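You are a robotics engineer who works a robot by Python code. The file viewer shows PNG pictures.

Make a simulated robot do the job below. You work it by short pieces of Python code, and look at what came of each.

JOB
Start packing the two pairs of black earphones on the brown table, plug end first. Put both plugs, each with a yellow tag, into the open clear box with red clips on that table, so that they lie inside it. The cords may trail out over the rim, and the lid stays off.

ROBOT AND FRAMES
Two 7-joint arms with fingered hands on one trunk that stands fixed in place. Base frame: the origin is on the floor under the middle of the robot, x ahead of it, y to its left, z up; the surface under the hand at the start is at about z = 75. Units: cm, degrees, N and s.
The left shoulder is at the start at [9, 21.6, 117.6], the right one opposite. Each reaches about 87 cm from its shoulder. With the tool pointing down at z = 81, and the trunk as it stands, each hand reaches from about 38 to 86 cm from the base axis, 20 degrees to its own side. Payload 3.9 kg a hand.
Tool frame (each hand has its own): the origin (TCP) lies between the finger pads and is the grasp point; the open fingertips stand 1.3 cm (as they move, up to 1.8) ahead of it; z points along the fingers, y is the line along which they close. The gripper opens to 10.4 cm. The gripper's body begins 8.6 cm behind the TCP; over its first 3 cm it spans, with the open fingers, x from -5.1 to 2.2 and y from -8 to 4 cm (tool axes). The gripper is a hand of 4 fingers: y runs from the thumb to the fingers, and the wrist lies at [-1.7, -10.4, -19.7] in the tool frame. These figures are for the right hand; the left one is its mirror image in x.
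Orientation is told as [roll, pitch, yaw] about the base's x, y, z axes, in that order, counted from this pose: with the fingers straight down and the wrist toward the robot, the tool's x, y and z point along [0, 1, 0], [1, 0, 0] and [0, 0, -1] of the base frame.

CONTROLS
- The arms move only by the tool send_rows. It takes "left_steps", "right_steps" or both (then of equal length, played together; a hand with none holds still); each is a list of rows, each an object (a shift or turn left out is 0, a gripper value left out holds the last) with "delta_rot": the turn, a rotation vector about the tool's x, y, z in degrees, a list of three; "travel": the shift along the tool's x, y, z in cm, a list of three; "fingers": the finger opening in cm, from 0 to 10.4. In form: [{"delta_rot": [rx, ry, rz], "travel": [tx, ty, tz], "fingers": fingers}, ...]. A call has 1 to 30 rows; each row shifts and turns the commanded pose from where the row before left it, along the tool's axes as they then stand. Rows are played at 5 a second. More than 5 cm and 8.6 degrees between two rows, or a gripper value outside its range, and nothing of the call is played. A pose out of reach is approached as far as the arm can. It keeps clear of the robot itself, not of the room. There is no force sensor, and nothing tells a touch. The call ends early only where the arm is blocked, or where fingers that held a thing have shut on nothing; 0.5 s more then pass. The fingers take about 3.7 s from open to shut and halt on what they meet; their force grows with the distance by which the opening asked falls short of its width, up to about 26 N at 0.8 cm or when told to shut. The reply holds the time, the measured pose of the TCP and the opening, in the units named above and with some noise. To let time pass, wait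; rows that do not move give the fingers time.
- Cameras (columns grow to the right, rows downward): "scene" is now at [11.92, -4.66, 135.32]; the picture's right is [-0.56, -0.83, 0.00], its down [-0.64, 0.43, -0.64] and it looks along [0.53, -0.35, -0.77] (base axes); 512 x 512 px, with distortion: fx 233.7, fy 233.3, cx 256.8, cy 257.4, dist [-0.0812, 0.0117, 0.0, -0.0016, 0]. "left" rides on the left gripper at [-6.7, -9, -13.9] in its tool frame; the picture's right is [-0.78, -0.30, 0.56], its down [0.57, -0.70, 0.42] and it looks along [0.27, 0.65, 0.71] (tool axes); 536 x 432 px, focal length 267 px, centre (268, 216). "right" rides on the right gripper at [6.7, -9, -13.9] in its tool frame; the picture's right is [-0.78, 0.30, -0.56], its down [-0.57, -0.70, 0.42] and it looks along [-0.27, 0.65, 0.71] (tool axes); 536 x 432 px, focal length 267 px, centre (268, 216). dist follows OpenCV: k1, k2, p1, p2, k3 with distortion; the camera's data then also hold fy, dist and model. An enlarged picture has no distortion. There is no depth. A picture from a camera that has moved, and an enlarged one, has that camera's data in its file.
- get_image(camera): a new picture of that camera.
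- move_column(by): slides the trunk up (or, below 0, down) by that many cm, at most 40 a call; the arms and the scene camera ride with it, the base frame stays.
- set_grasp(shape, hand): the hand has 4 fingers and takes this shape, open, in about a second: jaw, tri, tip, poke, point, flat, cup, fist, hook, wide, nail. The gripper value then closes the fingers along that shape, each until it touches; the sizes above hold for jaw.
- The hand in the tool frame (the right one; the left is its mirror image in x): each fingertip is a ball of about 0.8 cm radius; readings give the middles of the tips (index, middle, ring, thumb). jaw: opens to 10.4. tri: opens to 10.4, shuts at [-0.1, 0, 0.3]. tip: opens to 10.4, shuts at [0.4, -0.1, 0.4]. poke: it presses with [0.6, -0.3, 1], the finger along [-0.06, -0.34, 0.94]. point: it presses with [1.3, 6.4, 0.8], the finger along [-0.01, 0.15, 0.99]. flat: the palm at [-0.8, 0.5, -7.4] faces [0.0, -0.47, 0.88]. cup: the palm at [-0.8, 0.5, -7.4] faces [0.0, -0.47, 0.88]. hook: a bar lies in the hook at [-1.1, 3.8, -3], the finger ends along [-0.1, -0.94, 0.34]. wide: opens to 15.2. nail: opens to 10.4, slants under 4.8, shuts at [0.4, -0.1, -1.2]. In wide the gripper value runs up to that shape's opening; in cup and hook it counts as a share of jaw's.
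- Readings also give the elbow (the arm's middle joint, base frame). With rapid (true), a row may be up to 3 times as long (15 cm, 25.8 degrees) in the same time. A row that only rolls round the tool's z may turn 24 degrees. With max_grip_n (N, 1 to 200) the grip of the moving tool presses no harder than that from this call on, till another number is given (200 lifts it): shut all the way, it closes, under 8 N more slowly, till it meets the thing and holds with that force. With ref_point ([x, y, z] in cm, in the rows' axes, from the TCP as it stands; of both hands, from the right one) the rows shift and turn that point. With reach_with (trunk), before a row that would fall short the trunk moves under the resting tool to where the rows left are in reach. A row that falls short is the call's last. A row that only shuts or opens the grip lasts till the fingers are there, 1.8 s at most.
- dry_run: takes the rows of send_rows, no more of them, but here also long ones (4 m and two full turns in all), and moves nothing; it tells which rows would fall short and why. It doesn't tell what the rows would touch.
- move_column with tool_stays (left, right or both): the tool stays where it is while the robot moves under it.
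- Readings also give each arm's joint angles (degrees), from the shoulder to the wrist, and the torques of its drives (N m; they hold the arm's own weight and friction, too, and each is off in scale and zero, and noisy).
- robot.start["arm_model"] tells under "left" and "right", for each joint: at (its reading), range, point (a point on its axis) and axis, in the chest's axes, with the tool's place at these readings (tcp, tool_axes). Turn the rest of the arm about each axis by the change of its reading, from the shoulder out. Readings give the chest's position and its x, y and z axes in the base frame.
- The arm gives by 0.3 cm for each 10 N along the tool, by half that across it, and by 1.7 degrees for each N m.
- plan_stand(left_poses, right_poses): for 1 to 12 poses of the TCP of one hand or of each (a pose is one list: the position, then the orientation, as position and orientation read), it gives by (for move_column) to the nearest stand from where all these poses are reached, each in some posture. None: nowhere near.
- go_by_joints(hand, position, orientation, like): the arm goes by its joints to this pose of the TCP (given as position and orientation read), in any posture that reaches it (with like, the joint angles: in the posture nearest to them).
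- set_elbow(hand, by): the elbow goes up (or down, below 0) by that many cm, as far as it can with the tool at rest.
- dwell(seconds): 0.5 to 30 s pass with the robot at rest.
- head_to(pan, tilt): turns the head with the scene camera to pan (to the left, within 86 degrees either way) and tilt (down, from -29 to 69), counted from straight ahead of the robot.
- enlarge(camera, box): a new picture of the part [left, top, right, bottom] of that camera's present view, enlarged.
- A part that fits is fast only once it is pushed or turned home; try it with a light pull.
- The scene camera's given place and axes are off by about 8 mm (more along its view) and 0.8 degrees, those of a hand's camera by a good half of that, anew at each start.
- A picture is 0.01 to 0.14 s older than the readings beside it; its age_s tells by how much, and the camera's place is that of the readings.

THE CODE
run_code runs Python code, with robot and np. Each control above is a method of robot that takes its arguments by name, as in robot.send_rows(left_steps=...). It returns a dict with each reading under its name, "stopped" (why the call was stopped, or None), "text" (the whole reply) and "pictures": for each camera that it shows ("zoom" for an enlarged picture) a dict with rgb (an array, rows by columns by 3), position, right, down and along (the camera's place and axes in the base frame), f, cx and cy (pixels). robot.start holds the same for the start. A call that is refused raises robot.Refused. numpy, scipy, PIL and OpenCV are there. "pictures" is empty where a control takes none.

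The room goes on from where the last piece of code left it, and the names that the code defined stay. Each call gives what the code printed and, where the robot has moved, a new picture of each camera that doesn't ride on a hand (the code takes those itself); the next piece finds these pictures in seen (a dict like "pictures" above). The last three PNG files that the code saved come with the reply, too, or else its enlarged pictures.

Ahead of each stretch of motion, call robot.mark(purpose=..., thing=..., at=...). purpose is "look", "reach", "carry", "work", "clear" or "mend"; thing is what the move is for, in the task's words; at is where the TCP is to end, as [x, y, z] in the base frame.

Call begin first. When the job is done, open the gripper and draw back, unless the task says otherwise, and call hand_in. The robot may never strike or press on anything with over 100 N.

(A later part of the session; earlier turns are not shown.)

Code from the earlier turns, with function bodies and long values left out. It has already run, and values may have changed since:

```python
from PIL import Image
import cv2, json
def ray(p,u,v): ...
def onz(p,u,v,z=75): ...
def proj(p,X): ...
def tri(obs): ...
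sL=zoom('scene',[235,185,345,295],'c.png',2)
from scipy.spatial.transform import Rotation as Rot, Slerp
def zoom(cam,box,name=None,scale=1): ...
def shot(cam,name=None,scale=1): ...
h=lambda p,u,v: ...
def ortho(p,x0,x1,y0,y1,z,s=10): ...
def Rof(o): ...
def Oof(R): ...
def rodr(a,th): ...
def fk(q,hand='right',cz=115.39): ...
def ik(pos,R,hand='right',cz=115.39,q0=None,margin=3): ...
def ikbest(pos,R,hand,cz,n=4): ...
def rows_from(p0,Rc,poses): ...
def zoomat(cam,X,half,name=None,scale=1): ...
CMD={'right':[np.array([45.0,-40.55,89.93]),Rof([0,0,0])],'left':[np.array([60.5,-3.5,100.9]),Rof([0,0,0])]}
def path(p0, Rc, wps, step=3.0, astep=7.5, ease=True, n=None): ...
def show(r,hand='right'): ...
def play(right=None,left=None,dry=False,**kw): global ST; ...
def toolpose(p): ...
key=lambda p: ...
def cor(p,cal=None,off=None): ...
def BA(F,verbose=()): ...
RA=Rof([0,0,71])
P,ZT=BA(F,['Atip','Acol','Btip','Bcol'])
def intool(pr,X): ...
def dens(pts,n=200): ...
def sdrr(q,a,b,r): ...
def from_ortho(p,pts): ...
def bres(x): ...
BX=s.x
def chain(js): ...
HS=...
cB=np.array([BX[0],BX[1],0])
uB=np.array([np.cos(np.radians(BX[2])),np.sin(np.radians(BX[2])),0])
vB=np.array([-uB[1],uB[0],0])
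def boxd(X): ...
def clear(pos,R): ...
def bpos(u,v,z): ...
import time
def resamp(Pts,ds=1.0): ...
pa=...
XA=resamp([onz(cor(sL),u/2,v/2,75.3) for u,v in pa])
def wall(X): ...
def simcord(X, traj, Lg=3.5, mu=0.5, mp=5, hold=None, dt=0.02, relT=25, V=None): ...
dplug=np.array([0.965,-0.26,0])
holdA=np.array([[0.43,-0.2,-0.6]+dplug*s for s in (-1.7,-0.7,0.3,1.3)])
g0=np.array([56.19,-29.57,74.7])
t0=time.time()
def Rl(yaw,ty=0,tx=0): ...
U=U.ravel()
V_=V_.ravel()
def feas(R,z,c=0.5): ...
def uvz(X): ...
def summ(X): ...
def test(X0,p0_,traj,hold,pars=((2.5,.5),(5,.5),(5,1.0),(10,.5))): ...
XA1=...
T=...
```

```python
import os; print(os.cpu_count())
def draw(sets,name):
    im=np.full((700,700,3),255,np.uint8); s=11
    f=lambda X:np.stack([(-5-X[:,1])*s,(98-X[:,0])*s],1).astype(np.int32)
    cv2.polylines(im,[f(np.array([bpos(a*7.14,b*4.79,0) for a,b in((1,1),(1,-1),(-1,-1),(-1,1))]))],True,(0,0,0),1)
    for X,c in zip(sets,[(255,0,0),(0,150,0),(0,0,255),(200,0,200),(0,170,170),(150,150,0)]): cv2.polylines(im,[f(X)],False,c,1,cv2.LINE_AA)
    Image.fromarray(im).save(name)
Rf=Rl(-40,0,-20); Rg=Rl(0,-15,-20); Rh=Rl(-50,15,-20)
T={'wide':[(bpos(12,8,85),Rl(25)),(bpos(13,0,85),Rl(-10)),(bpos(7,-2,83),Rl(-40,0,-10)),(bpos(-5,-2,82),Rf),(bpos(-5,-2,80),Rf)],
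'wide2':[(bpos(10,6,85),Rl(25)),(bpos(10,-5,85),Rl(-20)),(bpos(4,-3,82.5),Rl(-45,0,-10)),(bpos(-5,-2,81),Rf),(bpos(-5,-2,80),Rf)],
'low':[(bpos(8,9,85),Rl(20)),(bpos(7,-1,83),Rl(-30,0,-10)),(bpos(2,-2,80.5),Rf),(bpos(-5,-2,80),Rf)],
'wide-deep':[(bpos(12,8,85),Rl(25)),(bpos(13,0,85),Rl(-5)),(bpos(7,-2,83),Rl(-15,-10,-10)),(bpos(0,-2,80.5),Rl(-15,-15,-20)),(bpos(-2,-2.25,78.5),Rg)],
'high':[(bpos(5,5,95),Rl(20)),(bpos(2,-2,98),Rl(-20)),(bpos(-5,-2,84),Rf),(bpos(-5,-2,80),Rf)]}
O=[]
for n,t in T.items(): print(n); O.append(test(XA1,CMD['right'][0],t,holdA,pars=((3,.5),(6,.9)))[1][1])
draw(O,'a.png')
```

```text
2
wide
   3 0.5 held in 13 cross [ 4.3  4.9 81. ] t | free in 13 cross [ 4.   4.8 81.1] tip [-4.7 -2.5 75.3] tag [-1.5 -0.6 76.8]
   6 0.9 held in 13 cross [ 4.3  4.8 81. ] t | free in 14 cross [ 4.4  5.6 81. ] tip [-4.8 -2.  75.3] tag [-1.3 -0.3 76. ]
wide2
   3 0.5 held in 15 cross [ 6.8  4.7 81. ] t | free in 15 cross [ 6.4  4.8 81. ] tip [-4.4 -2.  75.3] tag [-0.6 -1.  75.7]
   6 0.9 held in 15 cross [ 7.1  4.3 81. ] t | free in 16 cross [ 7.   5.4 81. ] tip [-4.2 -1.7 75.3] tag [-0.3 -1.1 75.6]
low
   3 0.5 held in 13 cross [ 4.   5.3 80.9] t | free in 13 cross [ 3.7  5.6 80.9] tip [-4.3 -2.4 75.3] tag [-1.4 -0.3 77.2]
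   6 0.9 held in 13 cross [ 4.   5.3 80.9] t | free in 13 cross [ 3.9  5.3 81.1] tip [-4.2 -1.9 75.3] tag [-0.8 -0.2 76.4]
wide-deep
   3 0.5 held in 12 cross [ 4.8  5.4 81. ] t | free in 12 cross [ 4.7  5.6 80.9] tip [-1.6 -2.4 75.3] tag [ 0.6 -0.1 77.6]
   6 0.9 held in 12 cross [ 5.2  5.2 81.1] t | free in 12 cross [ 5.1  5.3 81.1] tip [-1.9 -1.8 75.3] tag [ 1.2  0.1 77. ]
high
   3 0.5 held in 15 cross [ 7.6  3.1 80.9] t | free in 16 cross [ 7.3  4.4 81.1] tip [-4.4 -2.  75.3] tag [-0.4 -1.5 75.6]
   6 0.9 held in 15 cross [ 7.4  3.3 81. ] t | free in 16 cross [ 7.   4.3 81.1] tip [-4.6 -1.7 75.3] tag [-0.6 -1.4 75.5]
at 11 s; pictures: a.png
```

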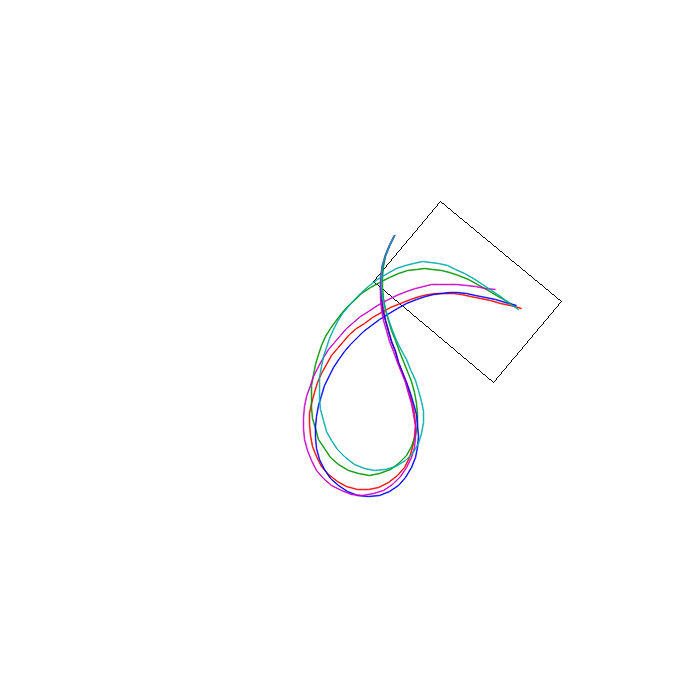

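```python
for z in (79,79.4,79.8):
  for yaw in (-50,-40,-30,-20):
    best=None
    for ty in (-20,-10,0,10):
      for tx in (-25,-20,-15,-10,-5,0):
        R=Rl(yaw,ty,tx); pos,cl=feas(R,z); ok=(U>-4.6)&(U<-3.9)
        sc=np.where(ok,cl,-9); i=sc.argmax()
        if best is None or sc[i]>best[0]: best=(sc[i],yaw,ty,tx,U[i],V_[i])
    print(z,np.array(best))
Rf=Rl(-35,-5,-18)
T={'arc92':[(bpos(6,10,89),Rl(35)),(bpos(6,0,92),Rl(-10,0,-5)),(bpos(2,-2.5,90),Rl(-35,0,-12)),(bpos(-3.5,-2,84),Rf),(bpos(-4.3,-1.6,79.5),Rf)],
'arc95':[(bpos(5,10,91),Rl(35)),(bpos(5,0,95),Rl(-10,0,-5)),(bpos(1,-2.5,93),Rl(-35,0,-12)),(bpos(-3.5,-2,84),Rf),(bpos(-4.3,-1.6,79.5),Rf)],
'arc89':[(bpos(8,10,87),Rl(35)),(bpos(9,0,89),Rl(-10,0,-5)),(bpos(5,-3,88),Rl(-35,0,-12)),(bpos(-3.5,-2,83),Rf),(bpos(-4.3,-1.6,79.5),Rf)]}
O=[]
for n,t in T.items():
    print(n); O.append(test(XA1,CMD['right'][0],t,holdA,pars=((2,.5),(3,.9),(6,.9)))[1][1])
    play(path(*CMD['right'],t),dry=True)
```

```text
79 [ -0.15 -50.    10.   -25.    -4.5    4.  ]
79 [ -0.11 -40.     0.   -10.    -4.5   -1.  ]
79 [  0.04 -30.    10.   -10.    -4.25  -1.  ]
79 [  0.23 -20.   -10.    -5.    -4.    -0.75]
79.4 [  0.06 -50.    10.   -10.    -4.5   -1.  ]
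79.4 [  0.09 -40.    10.    -5.    -4.5   -0.75]
79.4 [  0.24 -30.    10.   -10.    -4.    -1.  ]
79.4 [  0.37 -20.   -10.    -5.    -4.    -0.75]
79.8 [  0.36 -50.    10.   -20.    -4.5   -2.  ]
79.8 [  0.38 -40.    10.   -20.    -4.25  -2.  ]
79.8 [  0.43 -30.    10.   -20.    -4.    -2.  ]
79.8 [  0.56 -20.   -10.     0.    -4.    -0.5 ]
arc92
   2 0.5 held in 14 cross [ 6.   5.6 80.8] t | free in 13 cross [ 5.1  4.9 81.1] tip [-3.8 -2.1 75.3] tag [-0.5 -0.5 77.1]
   3 0.9 held in 13 cross [ 5.5  4.8 81.1] t | free in 13 cross [ 5.3  4.9 81.1] tip [-3.5 -1.5 75.3] tag [ 0.  -0.4 76.7]
   6 0.9 held in 13 cross [ 5.5  4.8 81.1] t | free in 14 cross [ 5.6  5.6 81. ] tip [-3.7 -1.4 75.3] tag [-0.1 -0.1 76. ]
every row is in reach
right fingertips at the last pose, as now bent (base frame): [[70.6, -51.2, 80.8], [68.0, -51.2, 84.8], [66.5, -52.4, 85.5], [68.9, -50.8, 80.4]]
arc95
   2 0.5 held in 14 cross [ 6.7  4.5 81. ] t | free in 14 cross [ 6.6  4.7 81. ] tip [-3.5 -1.8 75.3] tag [ 0.1 -0.8 76.6]
   3 0.9 held in 14 cross [ 6.6  4.6 81. ] t | free in 14 cross [ 6.5  4.7 81. ] tip [-3.5 -1.4 75.3] tag [ 0.3 -0.6 76.2]
   6 0.9 held in 14 cross [ 6.6  4.6 81. ] t | free in 15 cross [ 6.4  5.6 81. ] tip [-3.9 -1.5 75.3] tag [-0.  -0.5 75.7]
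every row is in reach
right fingertips at the last pose, as now bent (base frame): [[70.6, -51.2, 80.8], [67.9, -51.2, 84.7], [66.5, -52.4, 85.5], [68.9, -50.9, 80.4]]
arc89
   2 0.5 held in 14 cross [ 6.7  4.7 81. ] t | free in 14 cross [ 6.5  4.8 81. ] tip [-3.7 -1.7 75.3] tag [-0.  -0.7 76.6]
   3 0.9 held in 14 cross [ 6.6  4.8 81. ] t | free in 14 cross [ 6.4  4.8 81. ] tip [-3.4 -1.4 75.3] tag [ 0.4 -0.6 76.2]
   6 0.9 held in 14 cross [ 6.6  4.8 81. ] t | free in 14 cross [ 6.2  4.8 81. ] tip [-3.7 -1.2 75.3] tag [ 0.1 -0.3 75.8]
every row is in reach
right fingertips at the last pose, as now bent (base frame): [[70.6, -51.2, 80.8], [67.9, -51.2, 84.7], [66.5, -52.5, 85.5], [68.9, -50.9, 80.4]]
at 11 s; pictures: scene
```

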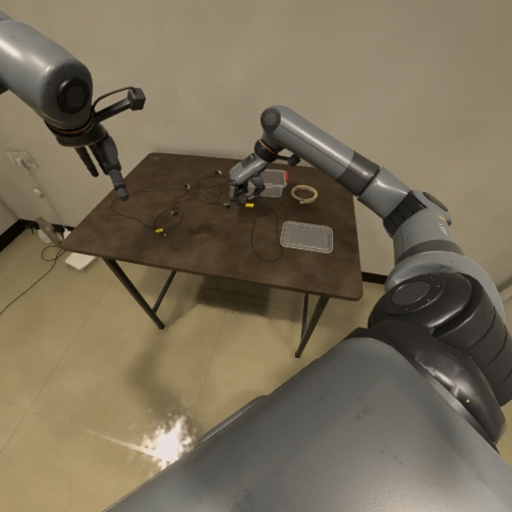

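```python
robot.mark(purpose='carry',thing='the first plug with a yellow tag, into the clear box',at=[float(v) for v in bpos(-4.3,-1.5,79.5)])
Rf=Rl(-33,0,-14)
t=[(bpos(6.5,10,90),Rl(33)),(bpos(7.5,0,93),Rl(-10,0,-5)),(bpos(3.5,-3,91),Rl(-30,0,-11)),(bpos(-3.3,-2,83.5),Rf)]
pt=path(*CMD['right'],t,step=2.4,astep=7); print(len(pt))
d=play(pt,dry=True)
if 'every row is in reach' in d['text']:
    play(pt)
    r6=shot('right','a.png',2)
    s6=zoom('scene',[205,145,325,265],'b.png',2)
```

```text
20
every row is in reach
right fingertips at the last pose, as now bent (base frame): [[71.5, -50.8, 84.9], [68.9, -51.3, 88.8], [67.5, -52.7, 89.4], [69.8, -50.5, 84.5]]
t 15.5 stopped None
  position [70.8, -51.47, 83.55]
  orientation [0.1, -14.0, -33.0]
  opening 0.08
  fingertips [[0.84, 0.48, -1.19], [-1.14, -0.3, -5.46], [-3.01, -0.48, -6.32], [0.14, -1.1, -1.37]]
  joint angles [36.8, 64.9, -34.4, 79.7, 30.1, -57.7, 60.5]
  joint torques [23.27, 9.63, 10.64, 2.23, -1.24, 0.36, 0.02]
  elbow [22.41, -46.05, 97.55]
  cmd [ 70.89 -51.31  83.5 ] [ -0. -14. -33.] chest [-0.04, -0.01, 105.34]
at 16 s; pictures: scene, a.png, b.png
```

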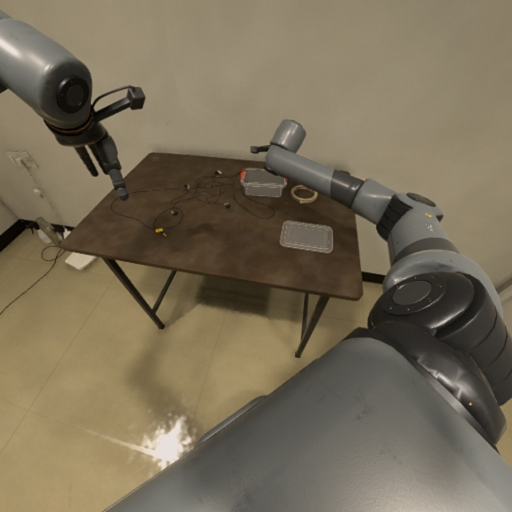

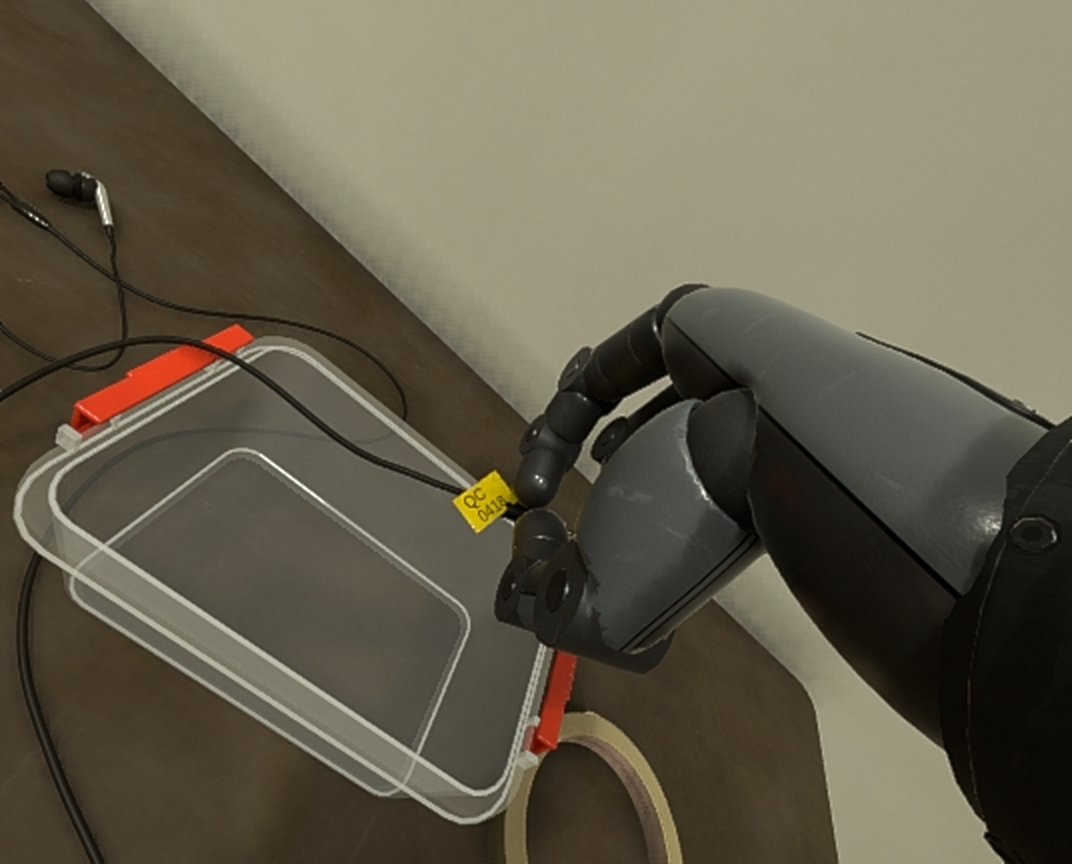

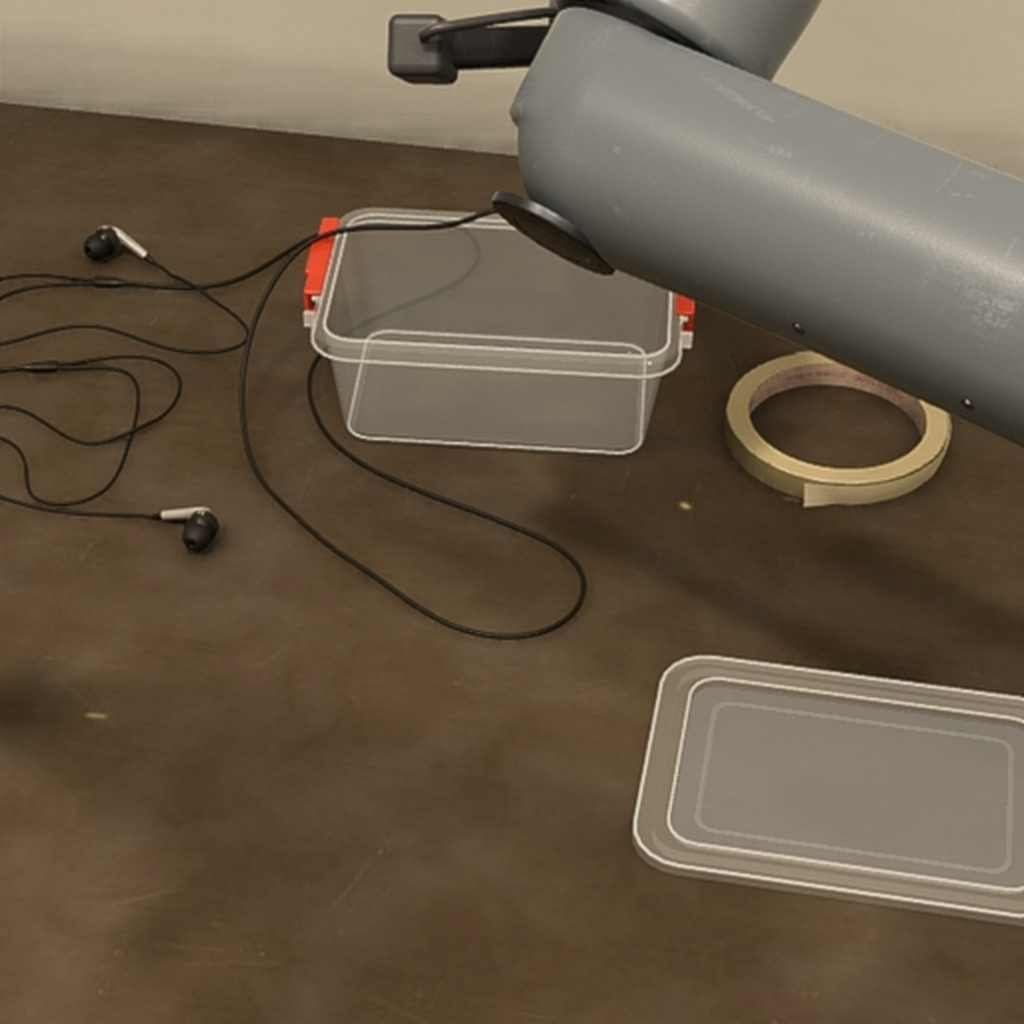

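```python
rim6=[h(r6,*uv) for uv in [(53,495),(90,548),(200,622),(300,690),(400,757),(473,794),(512,762),(530,700),(543,655),(440,462),(380,412),(320,362),(272,346),(200,386),(120,432)]]
bot6=[h(r6,*uv) for uv in [(73,592),(140,531),(200,476),(240,452),(300,486),(400,563),(466,625),(445,685),(420,750),(390,796),(300,748),(200,683),(120,631)]]
print([sdrr(uvz(onz(cor(p),u,v,BX[6]))[:2],*BX[3:6]).round(2) for p,u,v in rim6])
print([sdrr(uvz(onz(cor(p),u,v,BX[10]))[:2],*BX[7:10]).round(2) for p,u,v in bot6])
print(toolpose(r6)[0]-CMD['right'][0])
for z in (78,78.5,79):
  for yaw in (-20,-10,0,10,20):
    best=None
    for ty in (-30,-20,-10,0,10):
      for tx in (-15,-10,-5,0,10,20):
        R=Rl(yaw,ty,tx); pos,cl=feas(R,z); ok=(U>-4.8)&(U<-3.4)&(V_<1.1)
        sc=np.where(ok,cl,-9); i=sc.argmax()
        if best is None or sc[i]>best[0]: best=(sc[i],yaw,ty,tx,U[i],V_[i])
    print(z,np.array(best))
```

```text
[np.float64(0.0), np.float64(0.2), np.float64(0.19), np.float64(0.2), np.float64(0.19), np.float64(-0.04), np.float64(-0.14), np.float64(-0.11), np.float64(-0.08), np.float64(-0.03), np.float64(0.03), np.float64(0.09), np.float64(0.08), np.float64(0.04), np.float64(0.03)]
[np.float64(0.03), np.float64(-0.29), np.float64(-0.03), np.float64(-0.1), np.float64(-0.1), np.float64(-0.16), np.float64(-0.32), np.float64(-0.21), np.float64(-0.11), np.float64(-0.03), np.float64(0.06), np.float64(0.07), np.float64(0.07)]
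[-0.06 -0.17  0.11]
78 [ -0.17 -20.   -10.    -5.    -4.25  -0.75]
78 [  0.04 -10.   -10.    -5.    -3.5   -0.75]
78 [  0.17   0.   -30.     0.    -3.5   -1.25]
78 [  0.26  10.   -30.    10.    -3.5   -0.5 ]
78 [  0.35  20.   -30.    20.    -3.5    0.25]
78.5 [  0.04 -20.     0.   -10.    -3.5   -1.  ]
78.5 [  0.22 -10.   -10.    -5.    -3.5   -0.75]
78.5 [  0.37   0.   -20.    10.    -3.5    0.  ]
78.5 [  0.38  10.   -30.    20.    -3.5    0.25]
78.5 [  0.44  20.   -30.    20.    -3.5    0.25]
79 [  0.27 -20.     0.    -5.    -3.75  -0.75]
79 [  0.46 -10.   -10.     0.    -3.5   -0.5 ]
79 [  0.57   0.   -20.    10.    -3.5    0.  ]
79 [  0.74  10.   -30.    20.    -3.75   0.  ]
79 [  0.6   20.   -30.    20.    -3.5    0.25]
at 16 s; pictures: none, as the robot has not moved
```

```python
Rr=Rl(-10,-10,-2); pr=bpos(-3.6,-0.55,78.7)
pt=path(*CMD['right'],[(bpos(-3.7,-0.8,80.5),Rl(-13,-9,-4)),(pr,Rr)],step=1.2,astep=5.5)
print([round(clear(p,R),2) for p,R,_ in pt])
if min(clear(p,R) for p,R,_ in pt)>0.15:
    play(pt)
    r7=shot('right','a.png',2)
    s7=zoom('scene',[230,150,300,220],'b.png',2)
```

```text
[np.float64(2.91), np.float64(2.48), np.float64(1.89), np.float64(1.25), np.float64(0.65), np.float64(0.3), np.float64(0.25)]
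t 17.4 stopped None
  position [69.44, -50.61, 78.76]
  orientation [-9.8, -2.1, -9.7]
  opening 0.08
  fingertips [[0.84, 0.48, -1.19], [-1.14, -0.3, -5.46], [-3.01, -0.48, -6.32], [0.14, -1.1, -1.37]]
  joint angles [40.7, 65.0, -39.3, 74.2, 49.0, -54.6, 27.1]
  joint torques [22.55, 10.02, 10.37, 2.54, -1.2, 0.5, 0.07]
  elbow [23.63, -45.75, 98.16]
  cmd [ 69.59 -50.61  78.7 ] [-10.01  -1.97  -9.65] chest [-0.03, 0.01, 105.34]
at 17 s; pictures: scene, a.png, b.png
```

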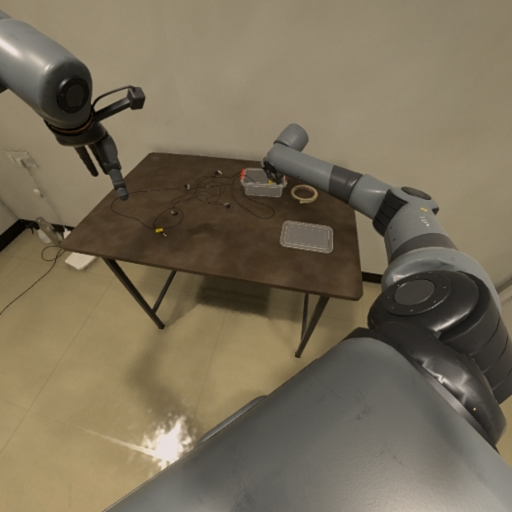

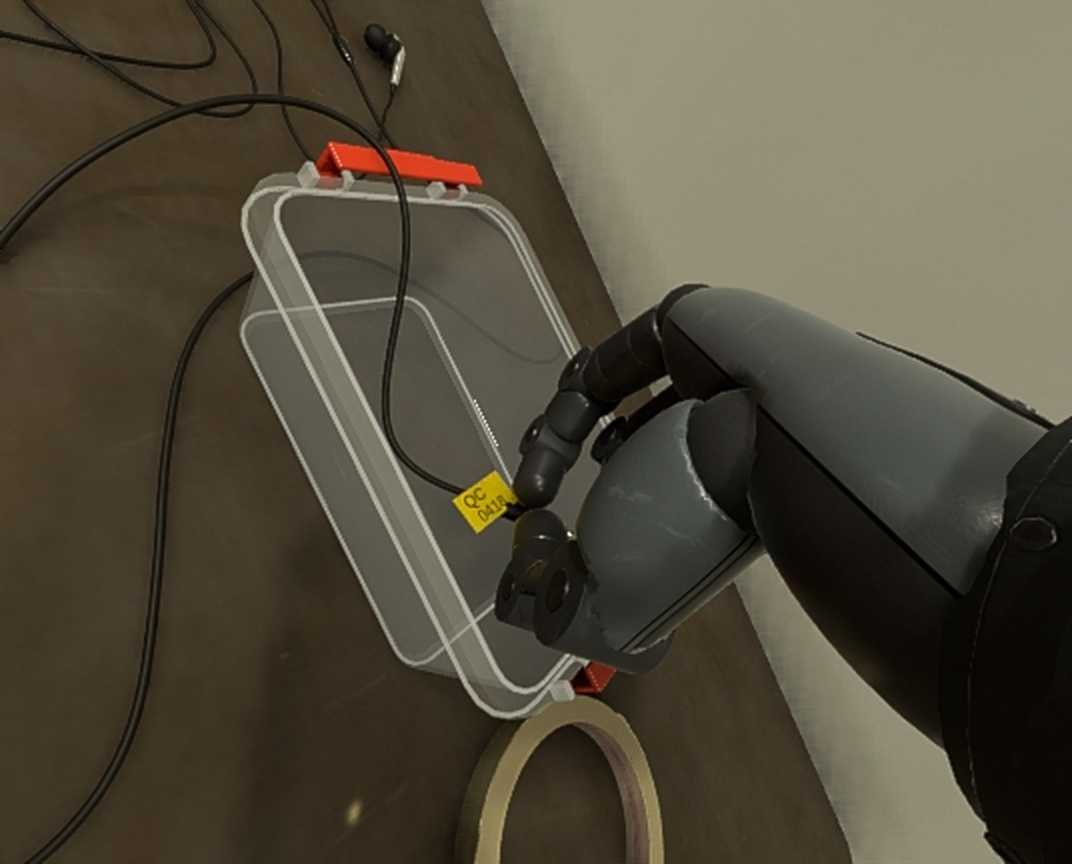

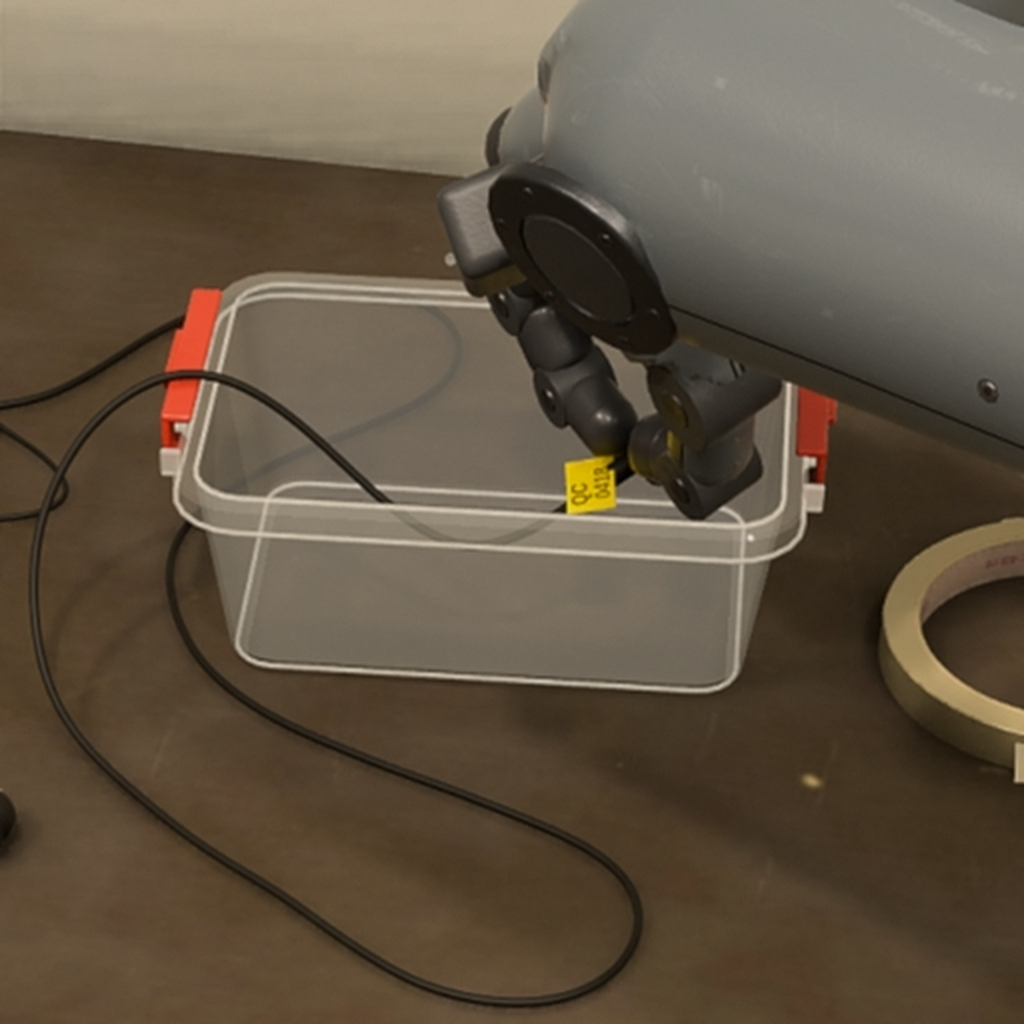

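```python
robot.mark(purpose='clear',thing='the first plug with a yellow tag',at=[float(v) for v in pr])
play([[pr,Rr,1.5]])
r8=shot('right','a.png',2)
s8=zoom('scene',[230,150,300,220],'b.png',2)
```

```text
t 18.6 stopped None
  position [69.46, -50.62, 78.72]
  orientation [-9.8, -2.1, -9.7]
  opening 1.46
  fingertips [[0.79, 1.44, -1.27], [-1.03, -0.29, -4.75], [-2.96, -0.67, -5.53], [0.01, -1.56, -1.39]]
  joint angles [40.7, 64.9, -39.3, 74.1, 49.0, -54.5, 27.1]
  joint torques [23.4, 9.86, 10.54, 2.14, -1.12, 0.53, 0.08]
  elbow [23.63, -45.75, 98.16]
  cmd [ 69.59 -50.61  78.7 ] [-10.01  -1.97  -9.65] chest [-0.02, 0.01, 105.34]
at 19 s; pictures: scene, a.png, b.png
```

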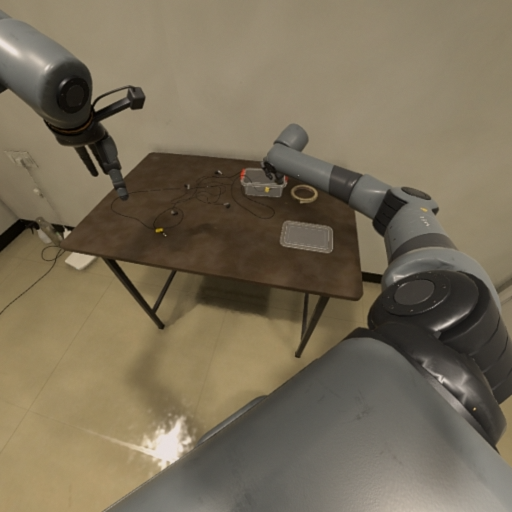

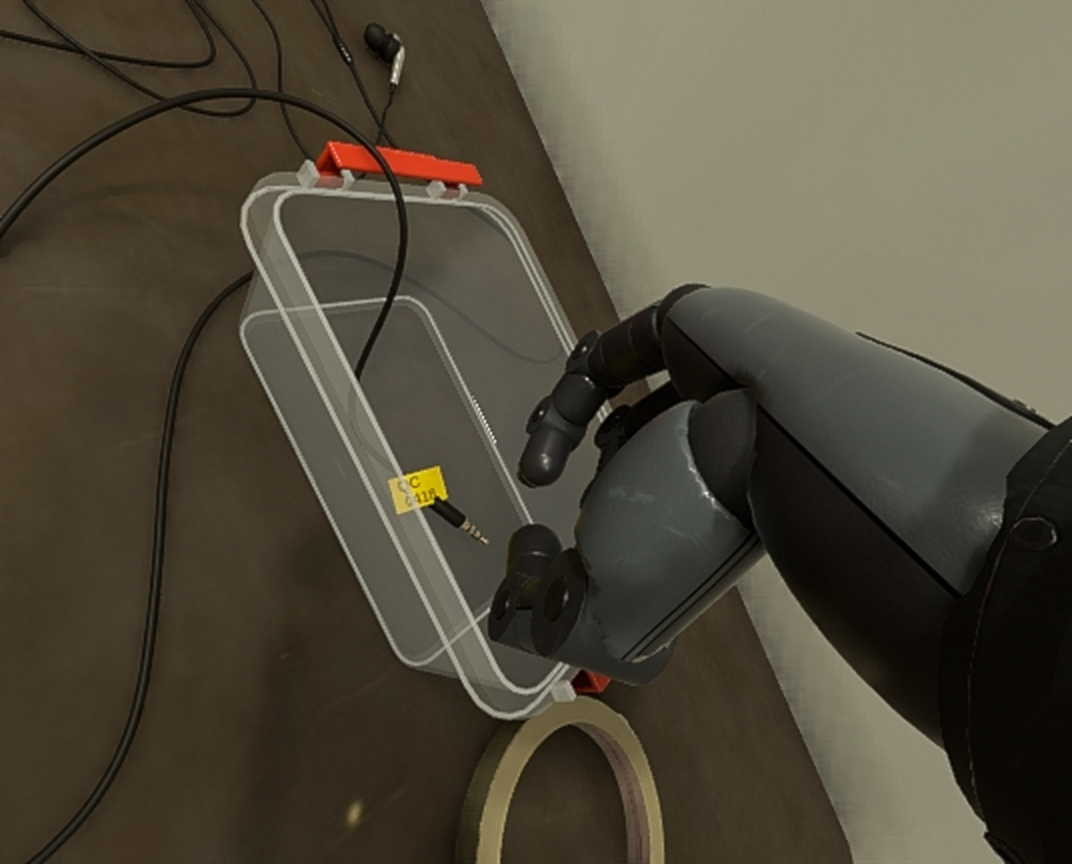

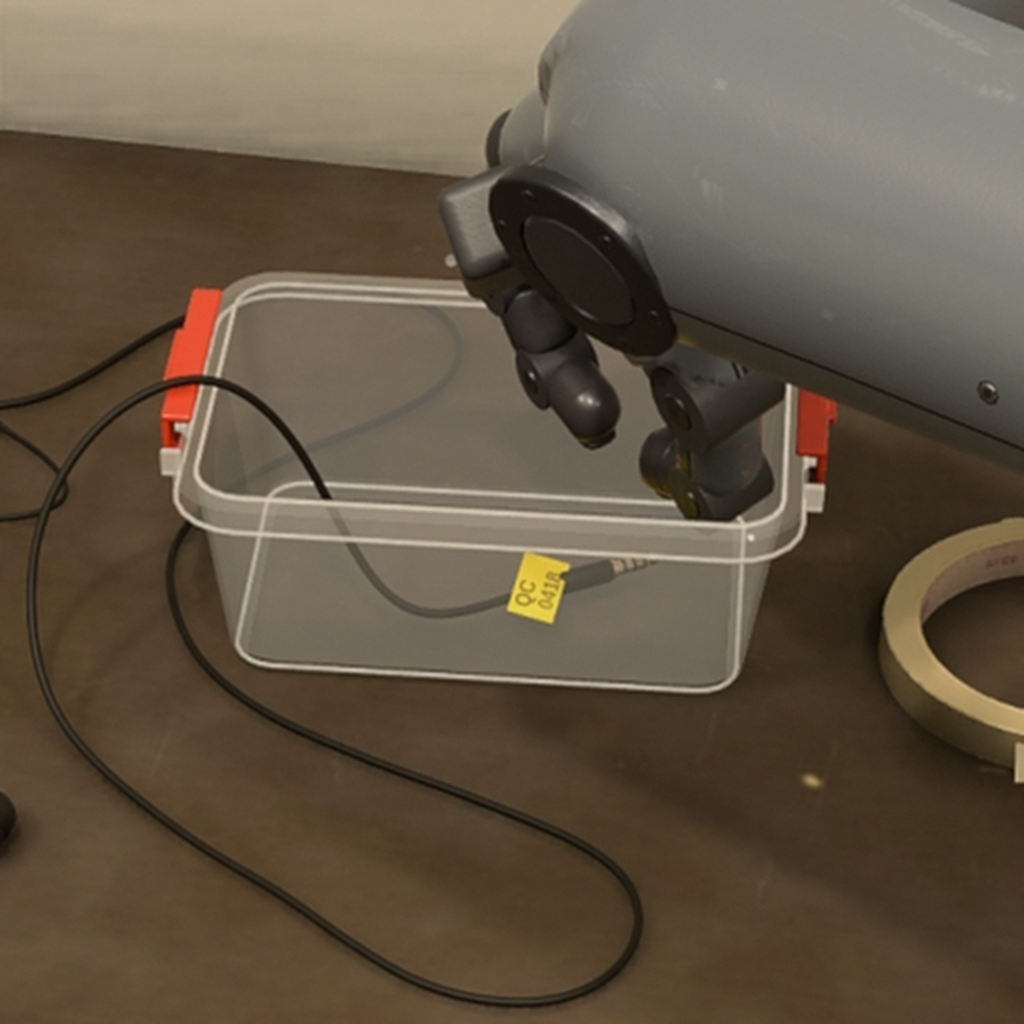

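```python
sB=zoomat('scene',P['Bcol'],20,'a.png',2)
lB2=zoomat('left',P['Bcol'],40,'b.png',2)
print(proj(cor(sB),P['Btip'])*2,proj(cor(sB),P['Bcol'])*2,proj(cor(lB2),P['Btip'])*2)
axB=P['Btip']-P['Bcol']; axB[2]=0; axB/=np.linalg.norm(axB); gB=P['Bcol']-0.6*axB
for yaw in (-84,-80):
    RB=Rof([0,0,yaw]); tB=gB-RB@[0.42,-0.12,0]; tB[2]=74.7
    pt=path(*CMD['right'],[(pr+[0,0,4.5],Rr),(pr+[0,5,8.5],Rl(-20,-7,0)),(tB+[0,-9,10],Rl(yaw+15)),(tB+[0,0,3],RB),(tB,RB)],step=3.6,astep=7)
    pl=path(*CMD['left'],[([57,22,101],CMD['left'][1])],step=3.2)
    pl+= [pl[-1]]*(len(pt)-len(pl))
    print(yaw,tB,len(pt)); play(pt,pl,dry=True)
    q,e=ik(tB,RB,'right',105.4,[75,9,-70,41,43,-100,120]); print(q,e,fk(q,'right',105.4)[2])
```

```text
[594.17 558.5 ] [528.19 505.31] [609.71 488.07]
-84 [70.07 -8.54 74.7 ] 16
every row is in reach
left fingertips at the last pose, as now bent (base frame): [[62.9, 20.8, 100.7], [63.0, 23.1, 100.6], [63.0, 25.5, 101.0], [51.0, 22.0, 100.9]]
right fingertips at the last pose, as now bent (base frame): [[70.9, -9.9, 76.0], [68.9, -8.3, 79.4], [66.9, -8.2, 80.2], [69.8, -7.0, 76.1]]
[ 79.03  -0.02 -74.97  22.92  51.58 -96.84 123.17] 0.00034996941429976436 [[  6.98 -15.34 105.41]
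 [  8.99 -21.8  107.  ]
 [ 17.14 -19.81 104.74]
 [ 35.43 -12.28  99.51]
 [ 45.58  -8.25  96.63]
 [ 67.3    1.67  94.36]
 [ 67.65  -1.62  89.97]]
-80 [70.09 -8.57 74.7 ] 16
every row is in reach
left fingertips at the last pose, as now bent (base frame): [[62.9, 20.8, 100.7], [63.0, 23.1, 100.6], [63.0, 25.5, 101.0], [51.0, 22.0, 100.9]]
right fingertips at the last pose, as now bent (base frame): [[71.0, -9.8, 76.0], [68.8, -8.3, 79.4], [66.9, -8.4, 80.2], [69.7, -7.0, 76.1]]
[ 75.28   5.55 -69.97  34.7   44.64 -99.36 122.94] 2.799557887326564e-05 [[  6.98 -15.34 105.41]
 [  8.96 -21.83 106.87]
 [ 17.19 -20.8  104.3 ]
 [ 36.07 -15.44  98.54]
 [ 45.81 -10.44  95.72]
 [ 66.61   1.43  94.36]
 [ 67.19  -1.83  89.97]]
at 20 s; pictures: scene, a.png, b.png
```

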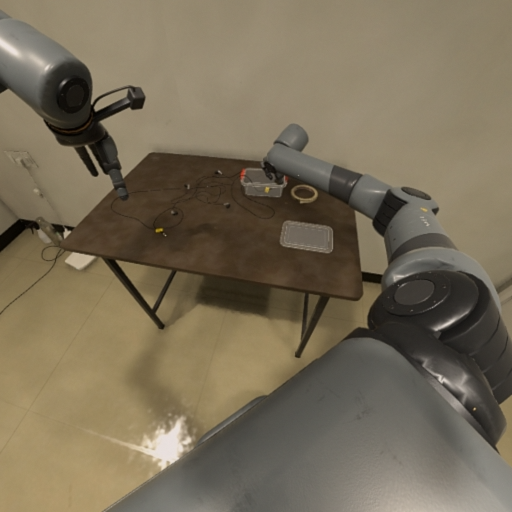

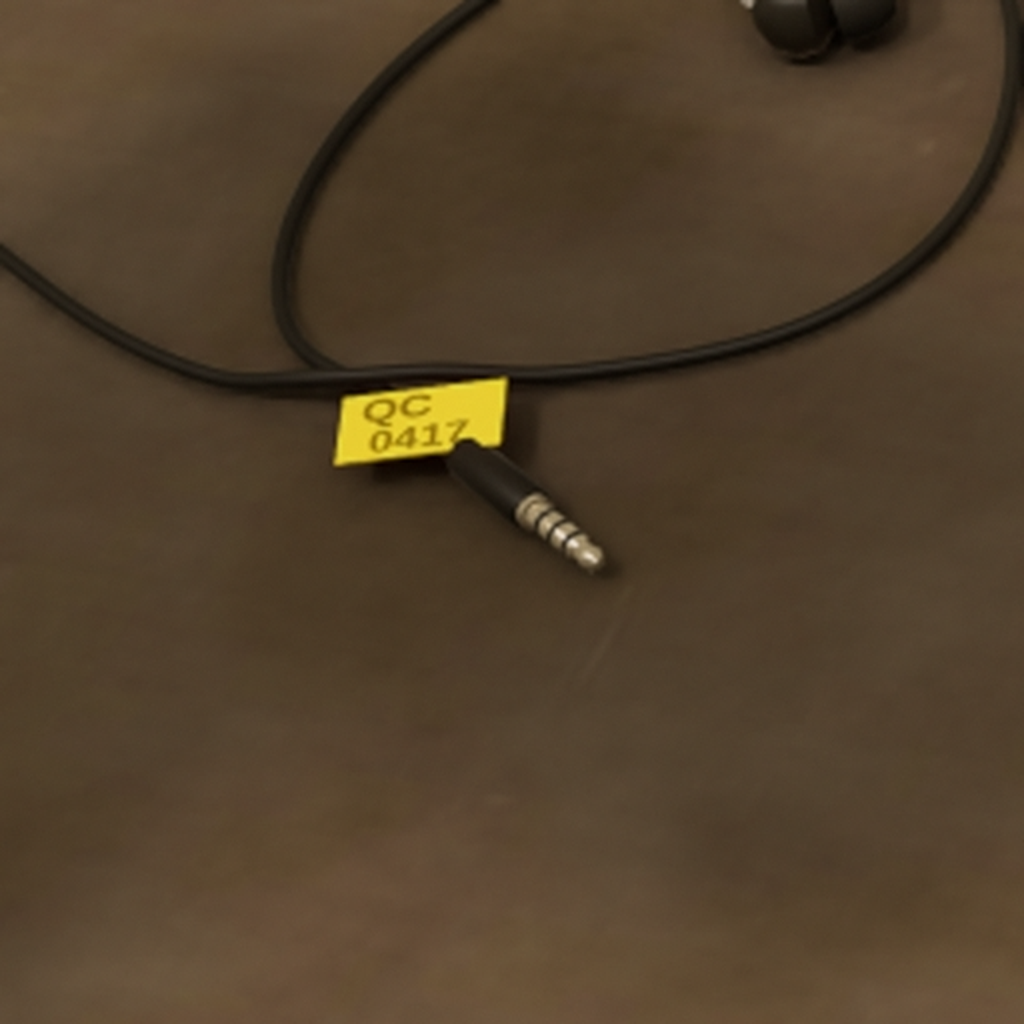

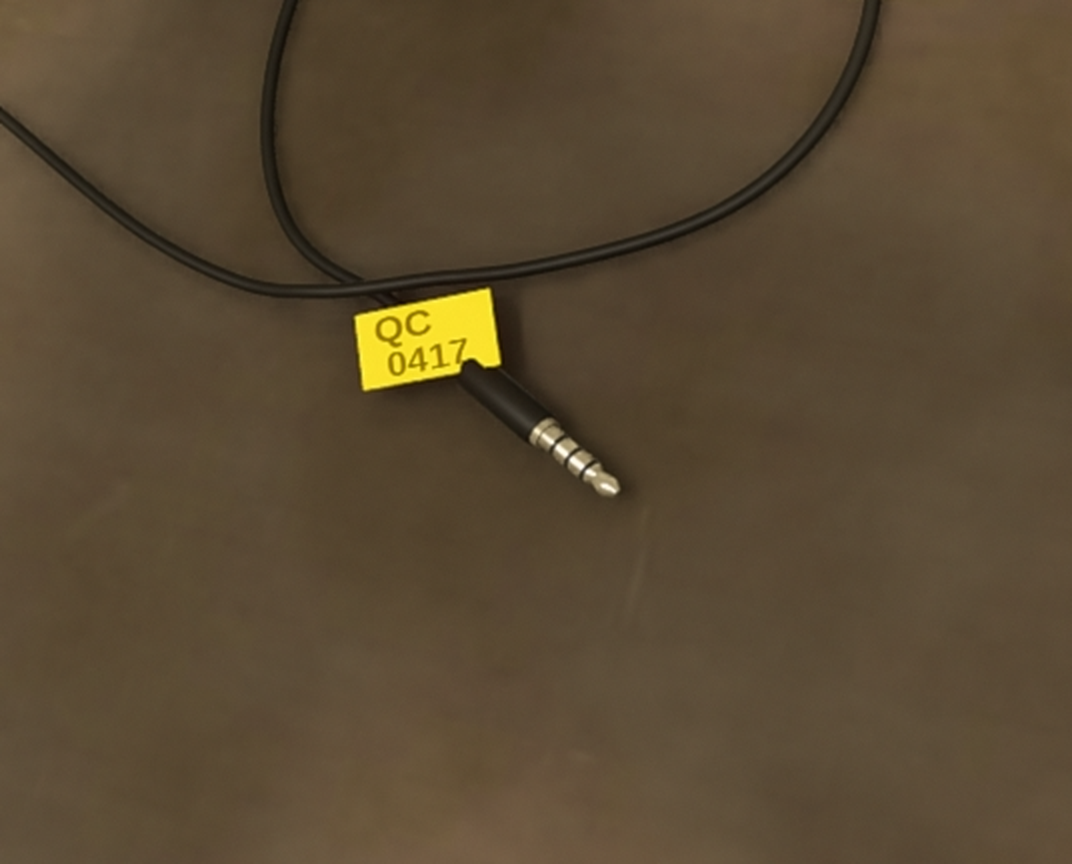

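```python
lX=zoomat('left',[79,-15.3,75.5],30,'c.png',2)
robot.mark(purpose='reach',thing='the second plug with a yellow tag',at=[float(v) for v in tB])
pt=path(*CMD['right'],[(pr+[0,0,3.5],Rr),(pr+[0,5,8],Rl(-20,-7,0)),(tB+[0,-9,9],Rl(-67)),(tB+[0,-0.5,3.5],RB),(tB+[0,0,1.4],RB)],step=3.0,astep=6.5)
pl=path(*CMD['left'],[([57,22,101],CMD['left'][1])],step=3.0); pl+= [pl[-1]]*(len(pt)-len(pl))
print([round(float(clear(p,R)),2) for p,R,_ in pt])
d=play(pt,pl,dry=True)
if 'every row is in reach' in d['text']:
    play(pt,pl)
    rB3=zoomat('right',gB+[0,0,.5],50,'a.png',2)
    sB3=zoomat('scene',gB+[0,0,1],20,'b.png',2)
```

```text
[0.66, 2.97, 5.15, 6.08, 5.98, 5.8, 5.94, 6.84, 8.53, 10.31, 9.88, 9.4, 8.85, 8.11, 6.7, 4.8, 2.57, 1.03]
every row is in reach
left fingertips at the last pose, as now bent (base frame): [[62.9, 20.8, 100.7], [63.0, 23.1, 100.6], [63.0, 25.5, 101.0], [51.0, 22.0, 100.9]]
right fingertips at the last pose, as now bent (base frame): [[71.0, -9.8, 77.4], [68.8, -8.3, 80.8], [66.9, -8.4, 81.6], [69.7, -7.0, 77.5]]
t 24.0 stopped None
  position [70.03, -8.64, 76.1]
  orientation [0.1, 0.0, -80.3]
  opening 1.52
  fingertips [[0.79, 1.44, -1.27], [-1.15, -0.35, -4.62], [-3.01, -0.65, -5.48], [0.01, -1.56, -1.39]]
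  joint angles [72.3, 3.7, -56.6, 35.0, 30.5, -103.0, 119.4]
  joint torques [29.0, 3.02, 3.73, 3.31, -1.39, -0.21, 0.06]
  elbow [35.61, -15.18, 97.57]
  cmd [70.09 -8.57 76.1 ] [  0.   0. -80.] chest [-0.02, 0.03, 105.38]
at 24 s; pictures: scene, c.png, a.png, b.png
```

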